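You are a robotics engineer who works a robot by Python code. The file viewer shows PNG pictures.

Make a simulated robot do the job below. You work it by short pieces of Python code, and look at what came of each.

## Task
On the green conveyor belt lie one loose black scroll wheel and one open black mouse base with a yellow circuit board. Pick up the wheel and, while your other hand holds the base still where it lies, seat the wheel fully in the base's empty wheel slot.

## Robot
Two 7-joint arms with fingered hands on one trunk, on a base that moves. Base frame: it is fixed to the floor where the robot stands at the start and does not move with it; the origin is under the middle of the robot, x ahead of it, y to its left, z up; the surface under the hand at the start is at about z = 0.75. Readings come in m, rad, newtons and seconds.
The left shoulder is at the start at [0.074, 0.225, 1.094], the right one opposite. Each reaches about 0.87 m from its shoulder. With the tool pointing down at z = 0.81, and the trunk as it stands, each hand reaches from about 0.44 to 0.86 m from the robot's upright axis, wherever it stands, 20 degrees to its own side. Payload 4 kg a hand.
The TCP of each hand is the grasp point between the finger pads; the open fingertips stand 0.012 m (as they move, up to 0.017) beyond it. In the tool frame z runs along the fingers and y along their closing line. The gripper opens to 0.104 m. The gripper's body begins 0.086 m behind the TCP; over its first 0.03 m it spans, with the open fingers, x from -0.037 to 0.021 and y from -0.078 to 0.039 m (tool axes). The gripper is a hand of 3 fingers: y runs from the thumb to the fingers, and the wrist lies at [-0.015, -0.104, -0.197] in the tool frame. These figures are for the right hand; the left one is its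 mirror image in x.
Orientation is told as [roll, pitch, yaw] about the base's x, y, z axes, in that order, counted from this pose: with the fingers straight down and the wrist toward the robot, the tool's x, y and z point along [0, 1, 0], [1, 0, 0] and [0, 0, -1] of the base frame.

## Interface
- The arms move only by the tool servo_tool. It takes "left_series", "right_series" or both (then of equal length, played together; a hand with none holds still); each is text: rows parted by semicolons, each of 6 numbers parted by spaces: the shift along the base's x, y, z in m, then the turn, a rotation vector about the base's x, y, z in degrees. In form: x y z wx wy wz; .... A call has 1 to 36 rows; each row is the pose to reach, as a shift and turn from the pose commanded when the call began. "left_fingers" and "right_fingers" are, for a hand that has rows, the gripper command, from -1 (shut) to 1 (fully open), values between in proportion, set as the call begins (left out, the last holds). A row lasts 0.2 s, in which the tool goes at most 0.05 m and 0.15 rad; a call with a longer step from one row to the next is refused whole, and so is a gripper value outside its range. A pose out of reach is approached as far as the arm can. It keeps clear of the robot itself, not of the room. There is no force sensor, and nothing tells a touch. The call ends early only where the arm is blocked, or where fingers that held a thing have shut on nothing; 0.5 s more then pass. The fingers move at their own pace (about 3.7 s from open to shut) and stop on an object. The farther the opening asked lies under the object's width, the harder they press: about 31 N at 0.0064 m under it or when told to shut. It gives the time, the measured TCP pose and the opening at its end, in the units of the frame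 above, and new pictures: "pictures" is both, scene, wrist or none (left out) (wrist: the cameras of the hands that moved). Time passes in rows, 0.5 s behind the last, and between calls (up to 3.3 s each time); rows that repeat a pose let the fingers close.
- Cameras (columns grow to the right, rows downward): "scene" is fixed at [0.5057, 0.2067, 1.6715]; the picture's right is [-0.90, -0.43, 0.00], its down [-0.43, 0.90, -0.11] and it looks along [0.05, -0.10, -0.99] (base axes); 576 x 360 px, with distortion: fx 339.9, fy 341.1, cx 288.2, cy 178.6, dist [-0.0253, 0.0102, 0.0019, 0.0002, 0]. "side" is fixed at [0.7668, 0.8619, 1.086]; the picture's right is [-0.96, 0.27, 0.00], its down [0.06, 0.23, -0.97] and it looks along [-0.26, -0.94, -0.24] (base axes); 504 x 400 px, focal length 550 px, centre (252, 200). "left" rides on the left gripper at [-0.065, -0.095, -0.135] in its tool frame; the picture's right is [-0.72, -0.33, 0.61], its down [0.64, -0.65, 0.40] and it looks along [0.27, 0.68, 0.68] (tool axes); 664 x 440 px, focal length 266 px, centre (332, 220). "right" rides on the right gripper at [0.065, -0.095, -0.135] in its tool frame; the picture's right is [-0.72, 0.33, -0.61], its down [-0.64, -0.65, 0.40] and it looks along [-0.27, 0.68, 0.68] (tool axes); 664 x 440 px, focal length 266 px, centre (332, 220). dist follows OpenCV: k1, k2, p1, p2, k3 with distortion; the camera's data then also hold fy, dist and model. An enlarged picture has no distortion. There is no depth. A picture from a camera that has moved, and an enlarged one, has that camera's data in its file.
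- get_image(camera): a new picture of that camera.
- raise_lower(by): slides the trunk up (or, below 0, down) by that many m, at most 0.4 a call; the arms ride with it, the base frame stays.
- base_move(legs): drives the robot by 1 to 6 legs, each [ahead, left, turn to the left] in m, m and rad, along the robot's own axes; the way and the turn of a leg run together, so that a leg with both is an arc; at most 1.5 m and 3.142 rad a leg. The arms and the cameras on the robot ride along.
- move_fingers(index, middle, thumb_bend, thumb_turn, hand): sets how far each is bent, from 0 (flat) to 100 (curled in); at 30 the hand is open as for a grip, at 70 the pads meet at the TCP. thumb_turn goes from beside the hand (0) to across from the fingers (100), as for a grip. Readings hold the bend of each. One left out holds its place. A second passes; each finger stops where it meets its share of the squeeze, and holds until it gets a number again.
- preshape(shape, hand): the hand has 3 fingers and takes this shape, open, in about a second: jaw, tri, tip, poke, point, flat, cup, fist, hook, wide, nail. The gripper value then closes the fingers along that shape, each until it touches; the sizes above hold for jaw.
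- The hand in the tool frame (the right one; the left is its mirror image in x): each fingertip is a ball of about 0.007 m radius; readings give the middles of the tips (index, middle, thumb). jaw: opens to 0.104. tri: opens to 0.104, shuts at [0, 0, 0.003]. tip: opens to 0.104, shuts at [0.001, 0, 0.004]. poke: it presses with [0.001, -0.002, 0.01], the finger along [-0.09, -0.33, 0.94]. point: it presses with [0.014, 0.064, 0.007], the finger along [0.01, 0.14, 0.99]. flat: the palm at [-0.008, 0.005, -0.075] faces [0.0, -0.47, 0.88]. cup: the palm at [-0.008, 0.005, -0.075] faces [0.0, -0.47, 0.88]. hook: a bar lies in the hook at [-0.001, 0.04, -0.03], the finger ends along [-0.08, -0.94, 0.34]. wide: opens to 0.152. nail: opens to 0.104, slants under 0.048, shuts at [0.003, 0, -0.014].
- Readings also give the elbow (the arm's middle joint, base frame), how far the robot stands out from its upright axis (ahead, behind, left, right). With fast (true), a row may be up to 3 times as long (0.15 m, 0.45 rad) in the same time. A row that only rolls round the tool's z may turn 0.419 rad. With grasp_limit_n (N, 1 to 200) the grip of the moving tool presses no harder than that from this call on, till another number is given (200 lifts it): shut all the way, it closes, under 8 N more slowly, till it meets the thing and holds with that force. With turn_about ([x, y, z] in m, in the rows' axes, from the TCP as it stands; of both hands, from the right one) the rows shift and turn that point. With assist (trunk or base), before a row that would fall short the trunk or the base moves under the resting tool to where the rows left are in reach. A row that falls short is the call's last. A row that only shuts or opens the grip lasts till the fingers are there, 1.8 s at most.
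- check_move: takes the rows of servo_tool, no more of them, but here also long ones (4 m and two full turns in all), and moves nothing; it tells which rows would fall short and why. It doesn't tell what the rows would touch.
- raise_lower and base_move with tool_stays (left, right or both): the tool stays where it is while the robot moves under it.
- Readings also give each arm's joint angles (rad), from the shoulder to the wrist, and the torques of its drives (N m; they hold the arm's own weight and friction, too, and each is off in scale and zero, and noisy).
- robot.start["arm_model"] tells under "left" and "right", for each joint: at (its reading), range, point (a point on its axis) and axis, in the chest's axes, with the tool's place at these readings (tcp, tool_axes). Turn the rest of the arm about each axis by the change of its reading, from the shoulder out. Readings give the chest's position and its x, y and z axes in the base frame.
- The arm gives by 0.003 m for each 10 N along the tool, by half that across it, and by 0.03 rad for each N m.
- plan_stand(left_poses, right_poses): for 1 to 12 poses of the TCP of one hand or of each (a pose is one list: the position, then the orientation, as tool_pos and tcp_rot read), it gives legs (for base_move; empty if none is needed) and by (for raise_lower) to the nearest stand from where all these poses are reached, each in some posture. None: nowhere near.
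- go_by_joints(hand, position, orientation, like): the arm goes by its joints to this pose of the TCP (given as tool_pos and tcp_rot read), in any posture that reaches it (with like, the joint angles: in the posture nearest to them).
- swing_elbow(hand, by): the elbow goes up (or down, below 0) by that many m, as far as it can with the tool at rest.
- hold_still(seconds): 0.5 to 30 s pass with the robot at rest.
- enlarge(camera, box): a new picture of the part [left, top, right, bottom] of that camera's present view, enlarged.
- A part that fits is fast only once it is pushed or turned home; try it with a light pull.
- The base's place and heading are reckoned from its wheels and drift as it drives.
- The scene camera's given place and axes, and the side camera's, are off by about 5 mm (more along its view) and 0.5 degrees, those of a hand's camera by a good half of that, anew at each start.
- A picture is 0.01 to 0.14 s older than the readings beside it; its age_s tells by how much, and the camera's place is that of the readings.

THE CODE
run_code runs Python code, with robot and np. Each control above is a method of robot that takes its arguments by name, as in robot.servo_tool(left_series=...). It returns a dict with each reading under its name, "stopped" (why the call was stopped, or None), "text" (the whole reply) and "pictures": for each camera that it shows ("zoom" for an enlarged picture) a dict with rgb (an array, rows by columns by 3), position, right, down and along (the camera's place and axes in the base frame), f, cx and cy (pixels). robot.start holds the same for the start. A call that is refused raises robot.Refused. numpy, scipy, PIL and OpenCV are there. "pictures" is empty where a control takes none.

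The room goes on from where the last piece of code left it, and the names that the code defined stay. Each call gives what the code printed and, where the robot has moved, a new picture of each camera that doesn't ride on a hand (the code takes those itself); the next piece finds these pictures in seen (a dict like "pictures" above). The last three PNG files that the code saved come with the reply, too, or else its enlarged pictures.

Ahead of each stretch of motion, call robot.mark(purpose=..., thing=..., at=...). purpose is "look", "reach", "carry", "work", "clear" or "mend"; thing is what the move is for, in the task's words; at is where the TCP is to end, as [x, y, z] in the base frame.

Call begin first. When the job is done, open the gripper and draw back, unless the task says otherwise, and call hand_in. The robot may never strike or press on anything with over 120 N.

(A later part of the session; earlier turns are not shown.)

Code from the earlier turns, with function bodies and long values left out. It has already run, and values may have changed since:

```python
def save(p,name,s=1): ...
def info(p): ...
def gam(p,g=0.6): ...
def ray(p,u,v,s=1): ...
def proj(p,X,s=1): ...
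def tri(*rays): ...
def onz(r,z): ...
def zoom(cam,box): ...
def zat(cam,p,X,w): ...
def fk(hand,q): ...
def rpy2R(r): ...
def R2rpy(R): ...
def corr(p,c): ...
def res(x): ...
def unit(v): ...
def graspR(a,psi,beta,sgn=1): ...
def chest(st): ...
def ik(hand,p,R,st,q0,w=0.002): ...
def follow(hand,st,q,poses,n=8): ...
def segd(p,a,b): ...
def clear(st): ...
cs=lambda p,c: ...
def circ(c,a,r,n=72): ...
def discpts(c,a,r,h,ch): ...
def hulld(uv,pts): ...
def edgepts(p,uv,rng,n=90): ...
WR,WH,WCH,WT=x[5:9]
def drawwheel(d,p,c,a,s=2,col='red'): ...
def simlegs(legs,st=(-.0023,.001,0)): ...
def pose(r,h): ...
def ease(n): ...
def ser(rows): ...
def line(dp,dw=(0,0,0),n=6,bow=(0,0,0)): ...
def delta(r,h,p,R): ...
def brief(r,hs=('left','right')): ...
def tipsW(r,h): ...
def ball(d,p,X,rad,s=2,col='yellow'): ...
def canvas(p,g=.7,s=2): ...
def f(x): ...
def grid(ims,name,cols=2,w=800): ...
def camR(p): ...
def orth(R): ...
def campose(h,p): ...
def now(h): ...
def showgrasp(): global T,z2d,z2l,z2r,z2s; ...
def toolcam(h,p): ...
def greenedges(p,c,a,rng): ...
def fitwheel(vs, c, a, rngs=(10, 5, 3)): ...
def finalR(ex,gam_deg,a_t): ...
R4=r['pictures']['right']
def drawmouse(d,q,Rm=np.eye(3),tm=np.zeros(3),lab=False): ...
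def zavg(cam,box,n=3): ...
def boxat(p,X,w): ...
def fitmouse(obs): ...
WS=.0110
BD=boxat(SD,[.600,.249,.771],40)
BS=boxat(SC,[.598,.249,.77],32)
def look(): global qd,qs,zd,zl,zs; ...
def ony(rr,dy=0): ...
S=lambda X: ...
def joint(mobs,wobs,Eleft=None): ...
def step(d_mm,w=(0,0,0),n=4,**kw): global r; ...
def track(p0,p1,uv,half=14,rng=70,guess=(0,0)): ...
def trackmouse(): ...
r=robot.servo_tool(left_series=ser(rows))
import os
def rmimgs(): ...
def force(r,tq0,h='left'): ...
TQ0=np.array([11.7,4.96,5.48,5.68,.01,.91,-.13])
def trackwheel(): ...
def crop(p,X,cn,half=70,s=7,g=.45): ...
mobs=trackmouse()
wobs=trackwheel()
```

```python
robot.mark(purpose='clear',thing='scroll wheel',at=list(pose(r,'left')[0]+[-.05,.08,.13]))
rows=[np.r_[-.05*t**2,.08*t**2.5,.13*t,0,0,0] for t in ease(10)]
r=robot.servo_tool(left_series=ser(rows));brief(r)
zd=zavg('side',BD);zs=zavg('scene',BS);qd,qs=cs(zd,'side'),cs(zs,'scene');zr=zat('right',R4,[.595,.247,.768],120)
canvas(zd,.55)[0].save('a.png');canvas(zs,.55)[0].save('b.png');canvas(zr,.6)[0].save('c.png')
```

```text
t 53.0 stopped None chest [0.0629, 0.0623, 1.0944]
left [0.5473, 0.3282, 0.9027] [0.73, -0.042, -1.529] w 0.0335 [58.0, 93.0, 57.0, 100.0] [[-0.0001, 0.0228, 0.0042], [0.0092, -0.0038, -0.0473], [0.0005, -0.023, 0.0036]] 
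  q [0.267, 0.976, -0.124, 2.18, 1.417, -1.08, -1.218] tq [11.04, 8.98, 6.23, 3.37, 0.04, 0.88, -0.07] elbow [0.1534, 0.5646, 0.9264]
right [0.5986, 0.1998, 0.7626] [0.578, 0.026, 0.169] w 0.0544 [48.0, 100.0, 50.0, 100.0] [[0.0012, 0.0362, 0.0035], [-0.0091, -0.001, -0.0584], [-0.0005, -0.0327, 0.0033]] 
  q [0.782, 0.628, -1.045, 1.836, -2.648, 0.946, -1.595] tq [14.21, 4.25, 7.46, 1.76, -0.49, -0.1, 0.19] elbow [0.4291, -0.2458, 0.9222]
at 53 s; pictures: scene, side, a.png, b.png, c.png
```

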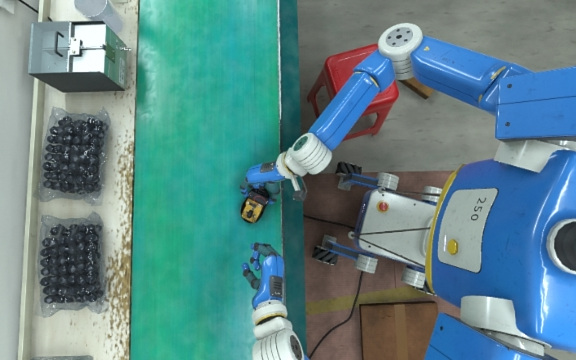

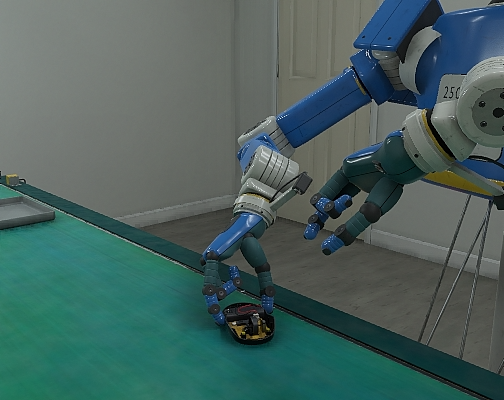

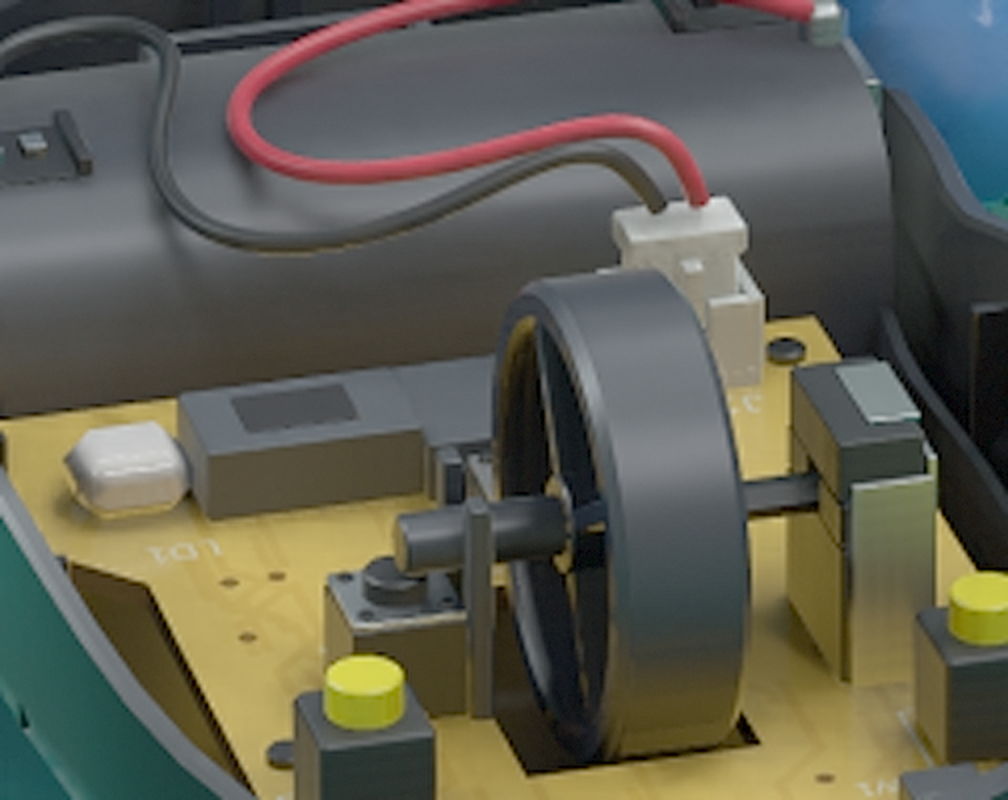

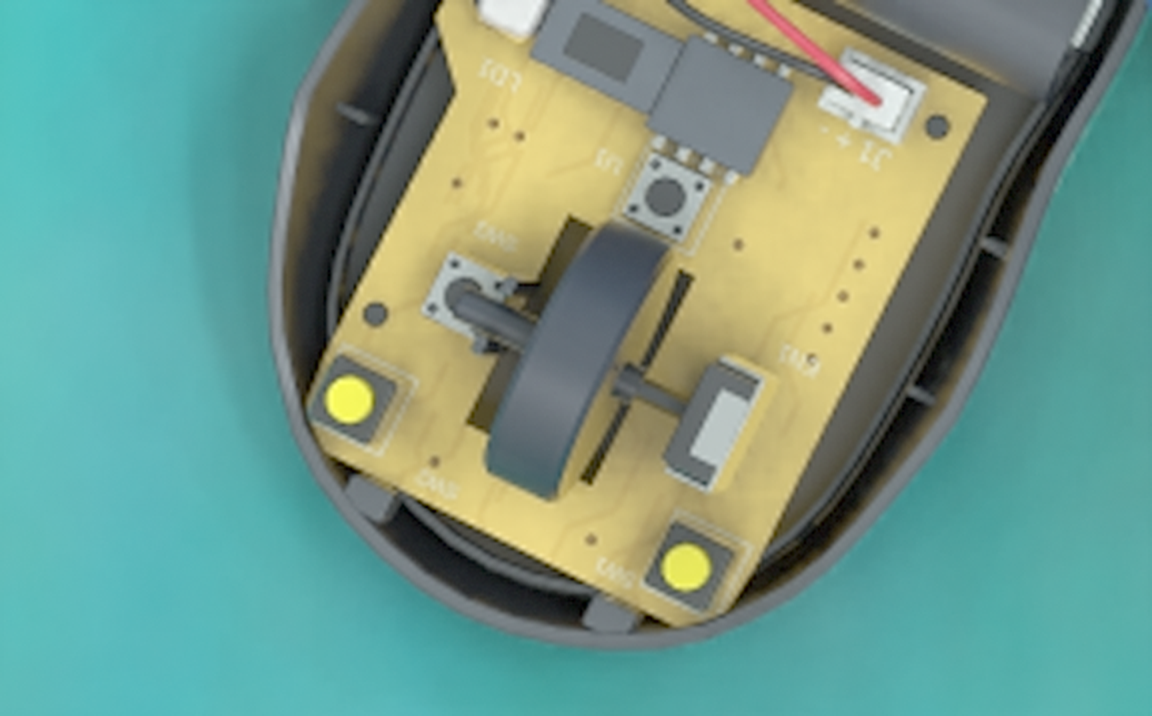

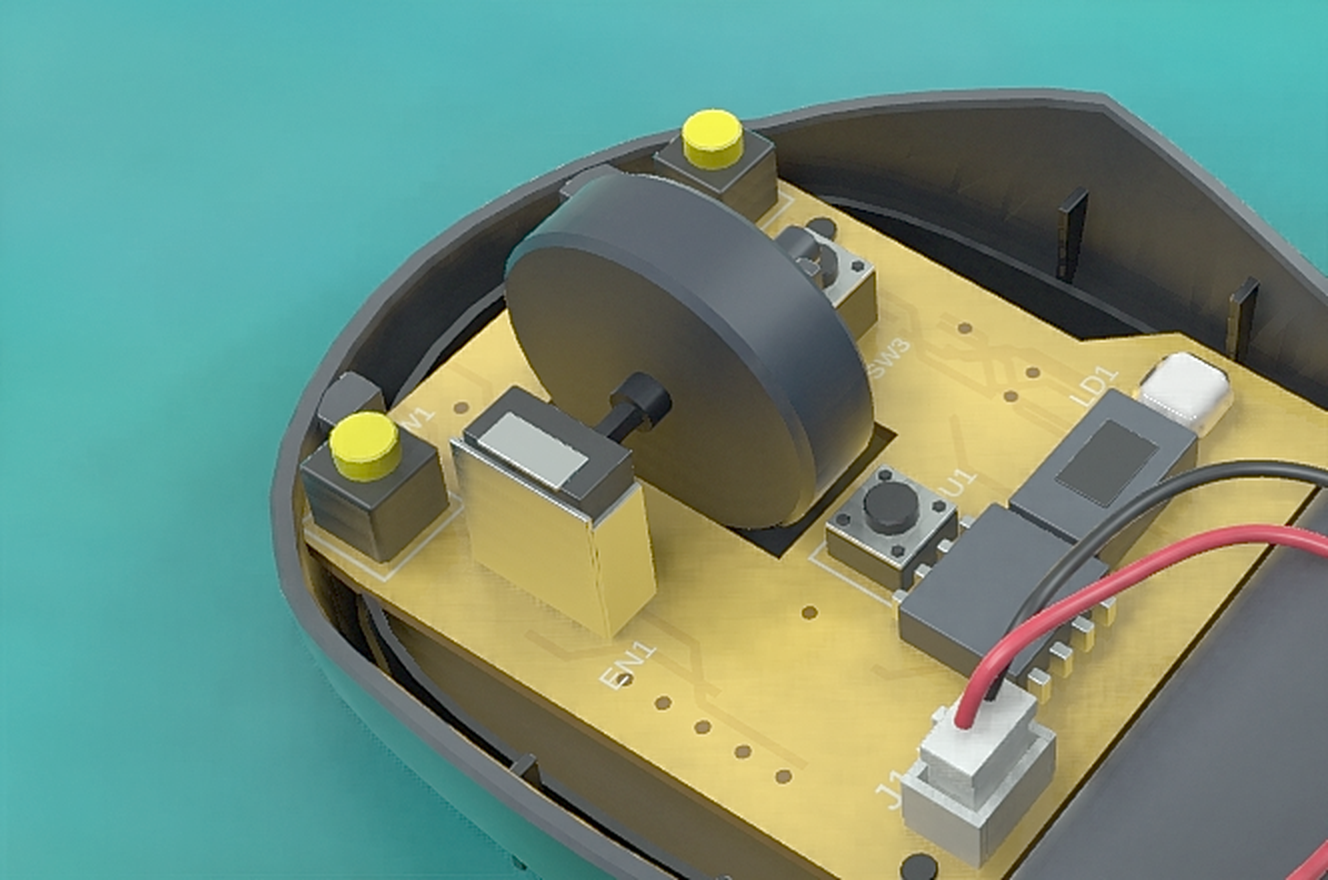

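```python
dpr=np.array([-.01,-.08,.13])
robot.mark(purpose='clear',thing='mouse base',at=list(pose(r,'right')[0]+dpr))
rows=[np.zeros(6)]*3+line(dpr,n=10)
r=robot.servo_tool(right_series=ser(rows),left_series=ser([np.zeros(6)]*13),right_fingers=1,left_fingers=1);brief(r)
zd=zavg('side',BD);zs=zavg('scene',BS);qd,qs=cs(zd,'side'),cs(zs,'scene')
canvas(zd,.55)[0].save('a.png');canvas(zs,.55)[0].save('b.png')
zm=zoom('scene',[225,175,285,235]);im,d=canvas(zm);drawmouse(d,cs(zm,'scene'));im.save('c.png')
```

```text
t 57.8 stopped None chest [0.0632, 0.062, 1.0944]
left [0.5475, 0.3278, 0.9026] [0.73, -0.042, -1.529] w 0.0949 [33.0, 93.0, 34.0, 97.0] [[-0.0006, 0.0541, 0.0033], [0.0092, -0.0038, -0.0473], [-0.0003, -0.0597, 0.0025]] 
  q [0.267, 0.976, -0.124, 2.18, 1.417, -1.08, -1.218] tq [10.62, 9.96, 6.26, 3.47, 0.06, 0.86, -0.09] elbow [0.1534, 0.5646, 0.9264]
right [0.5892, 0.1173, 0.891] [0.579, 0.028, 0.168] w 0.0932 [31.0, 93.0, 34.0, 97.0] [[0.0005, 0.0581, 0.0022], [-0.009, -0.0038, -0.0482], [-0.0001, -0.06, 0.0023]] 
  q [0.859, 0.946, -0.853, 2.154, -2.316, 1.087, -1.628] tq [13.74, 7.14, 8.69, 1.25, -0.57, -0.5, 0.22] elbow [0.4275, -0.3255, 0.9963]
at 61 s; pictures: scene, side, a.png, b.png, c.png
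```

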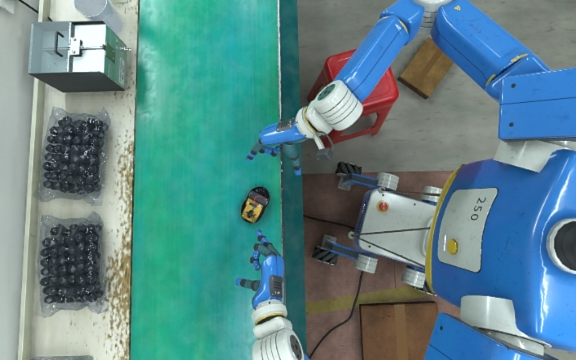

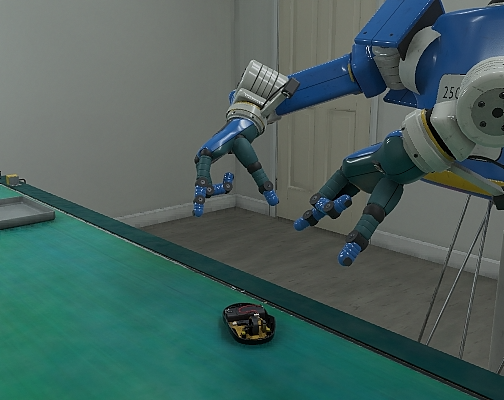

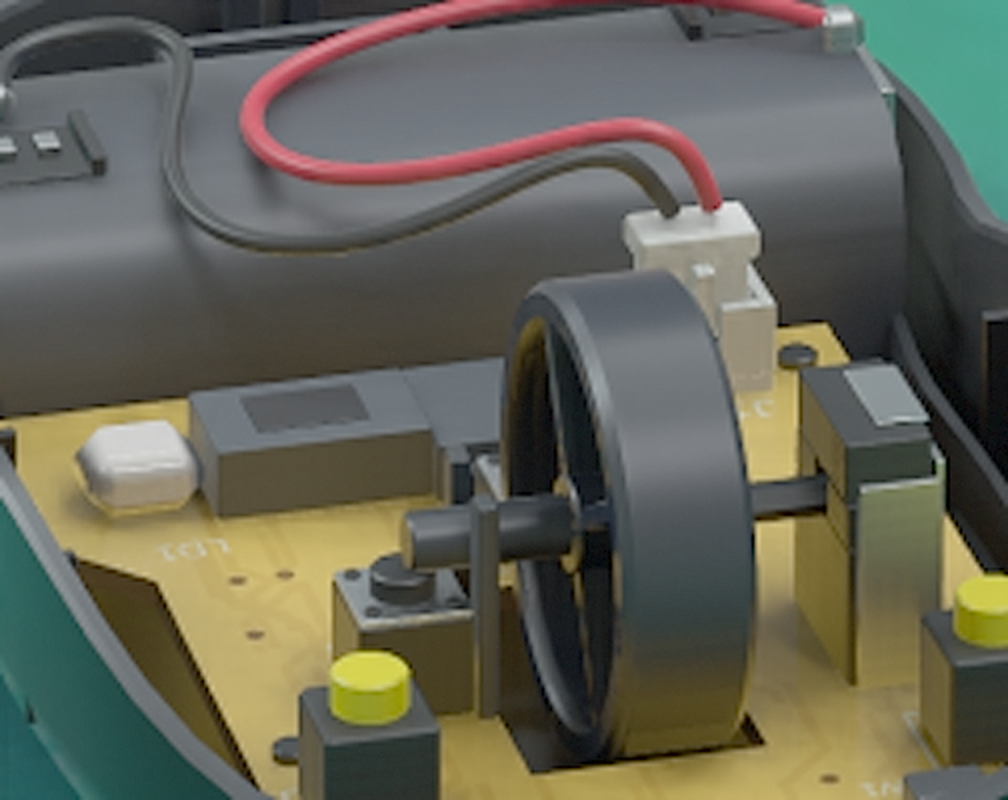

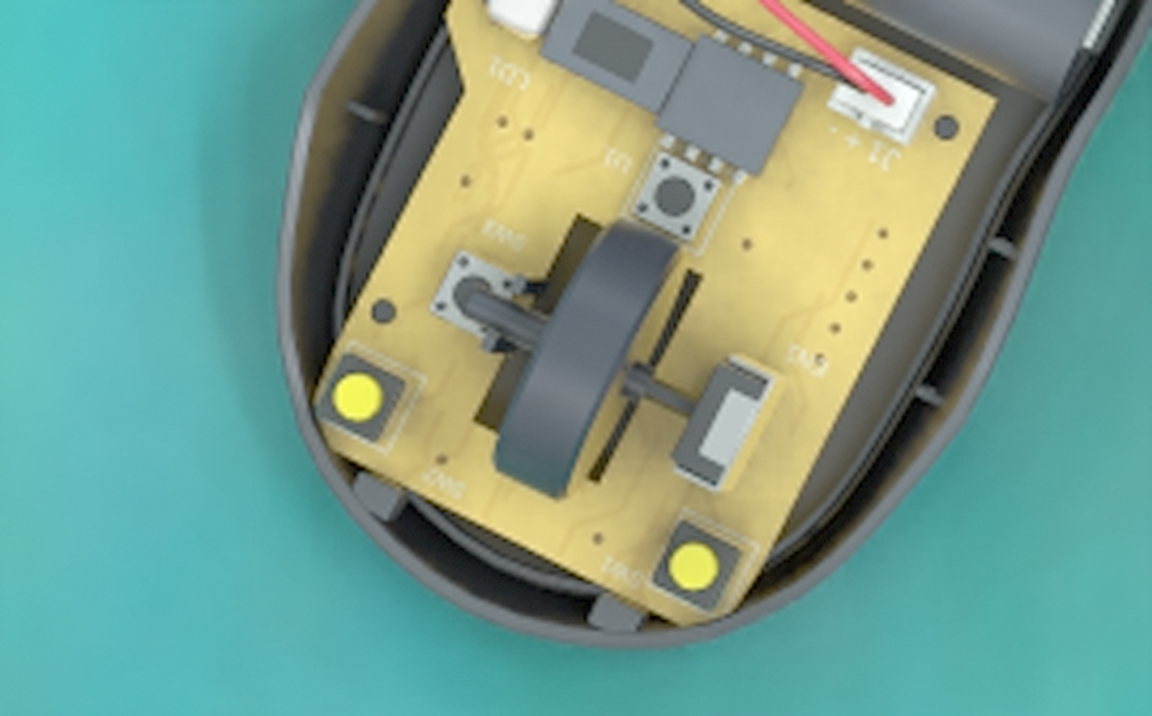

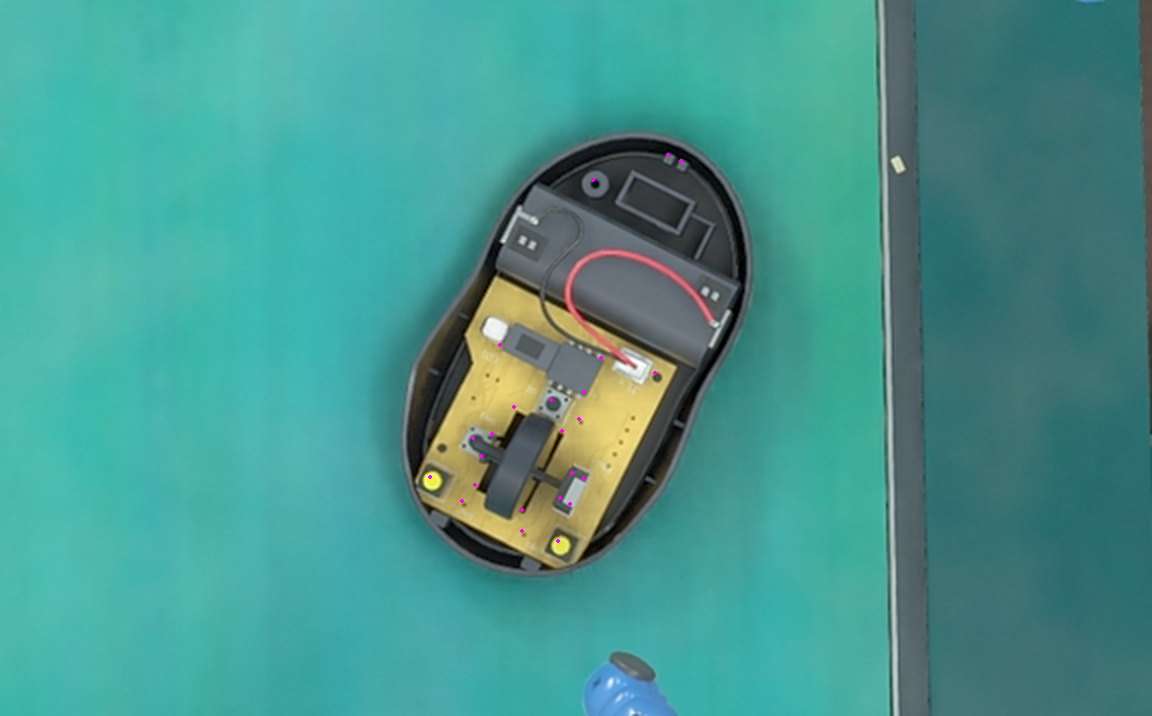

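Request:
hand_in()

```text
Handed in.
```

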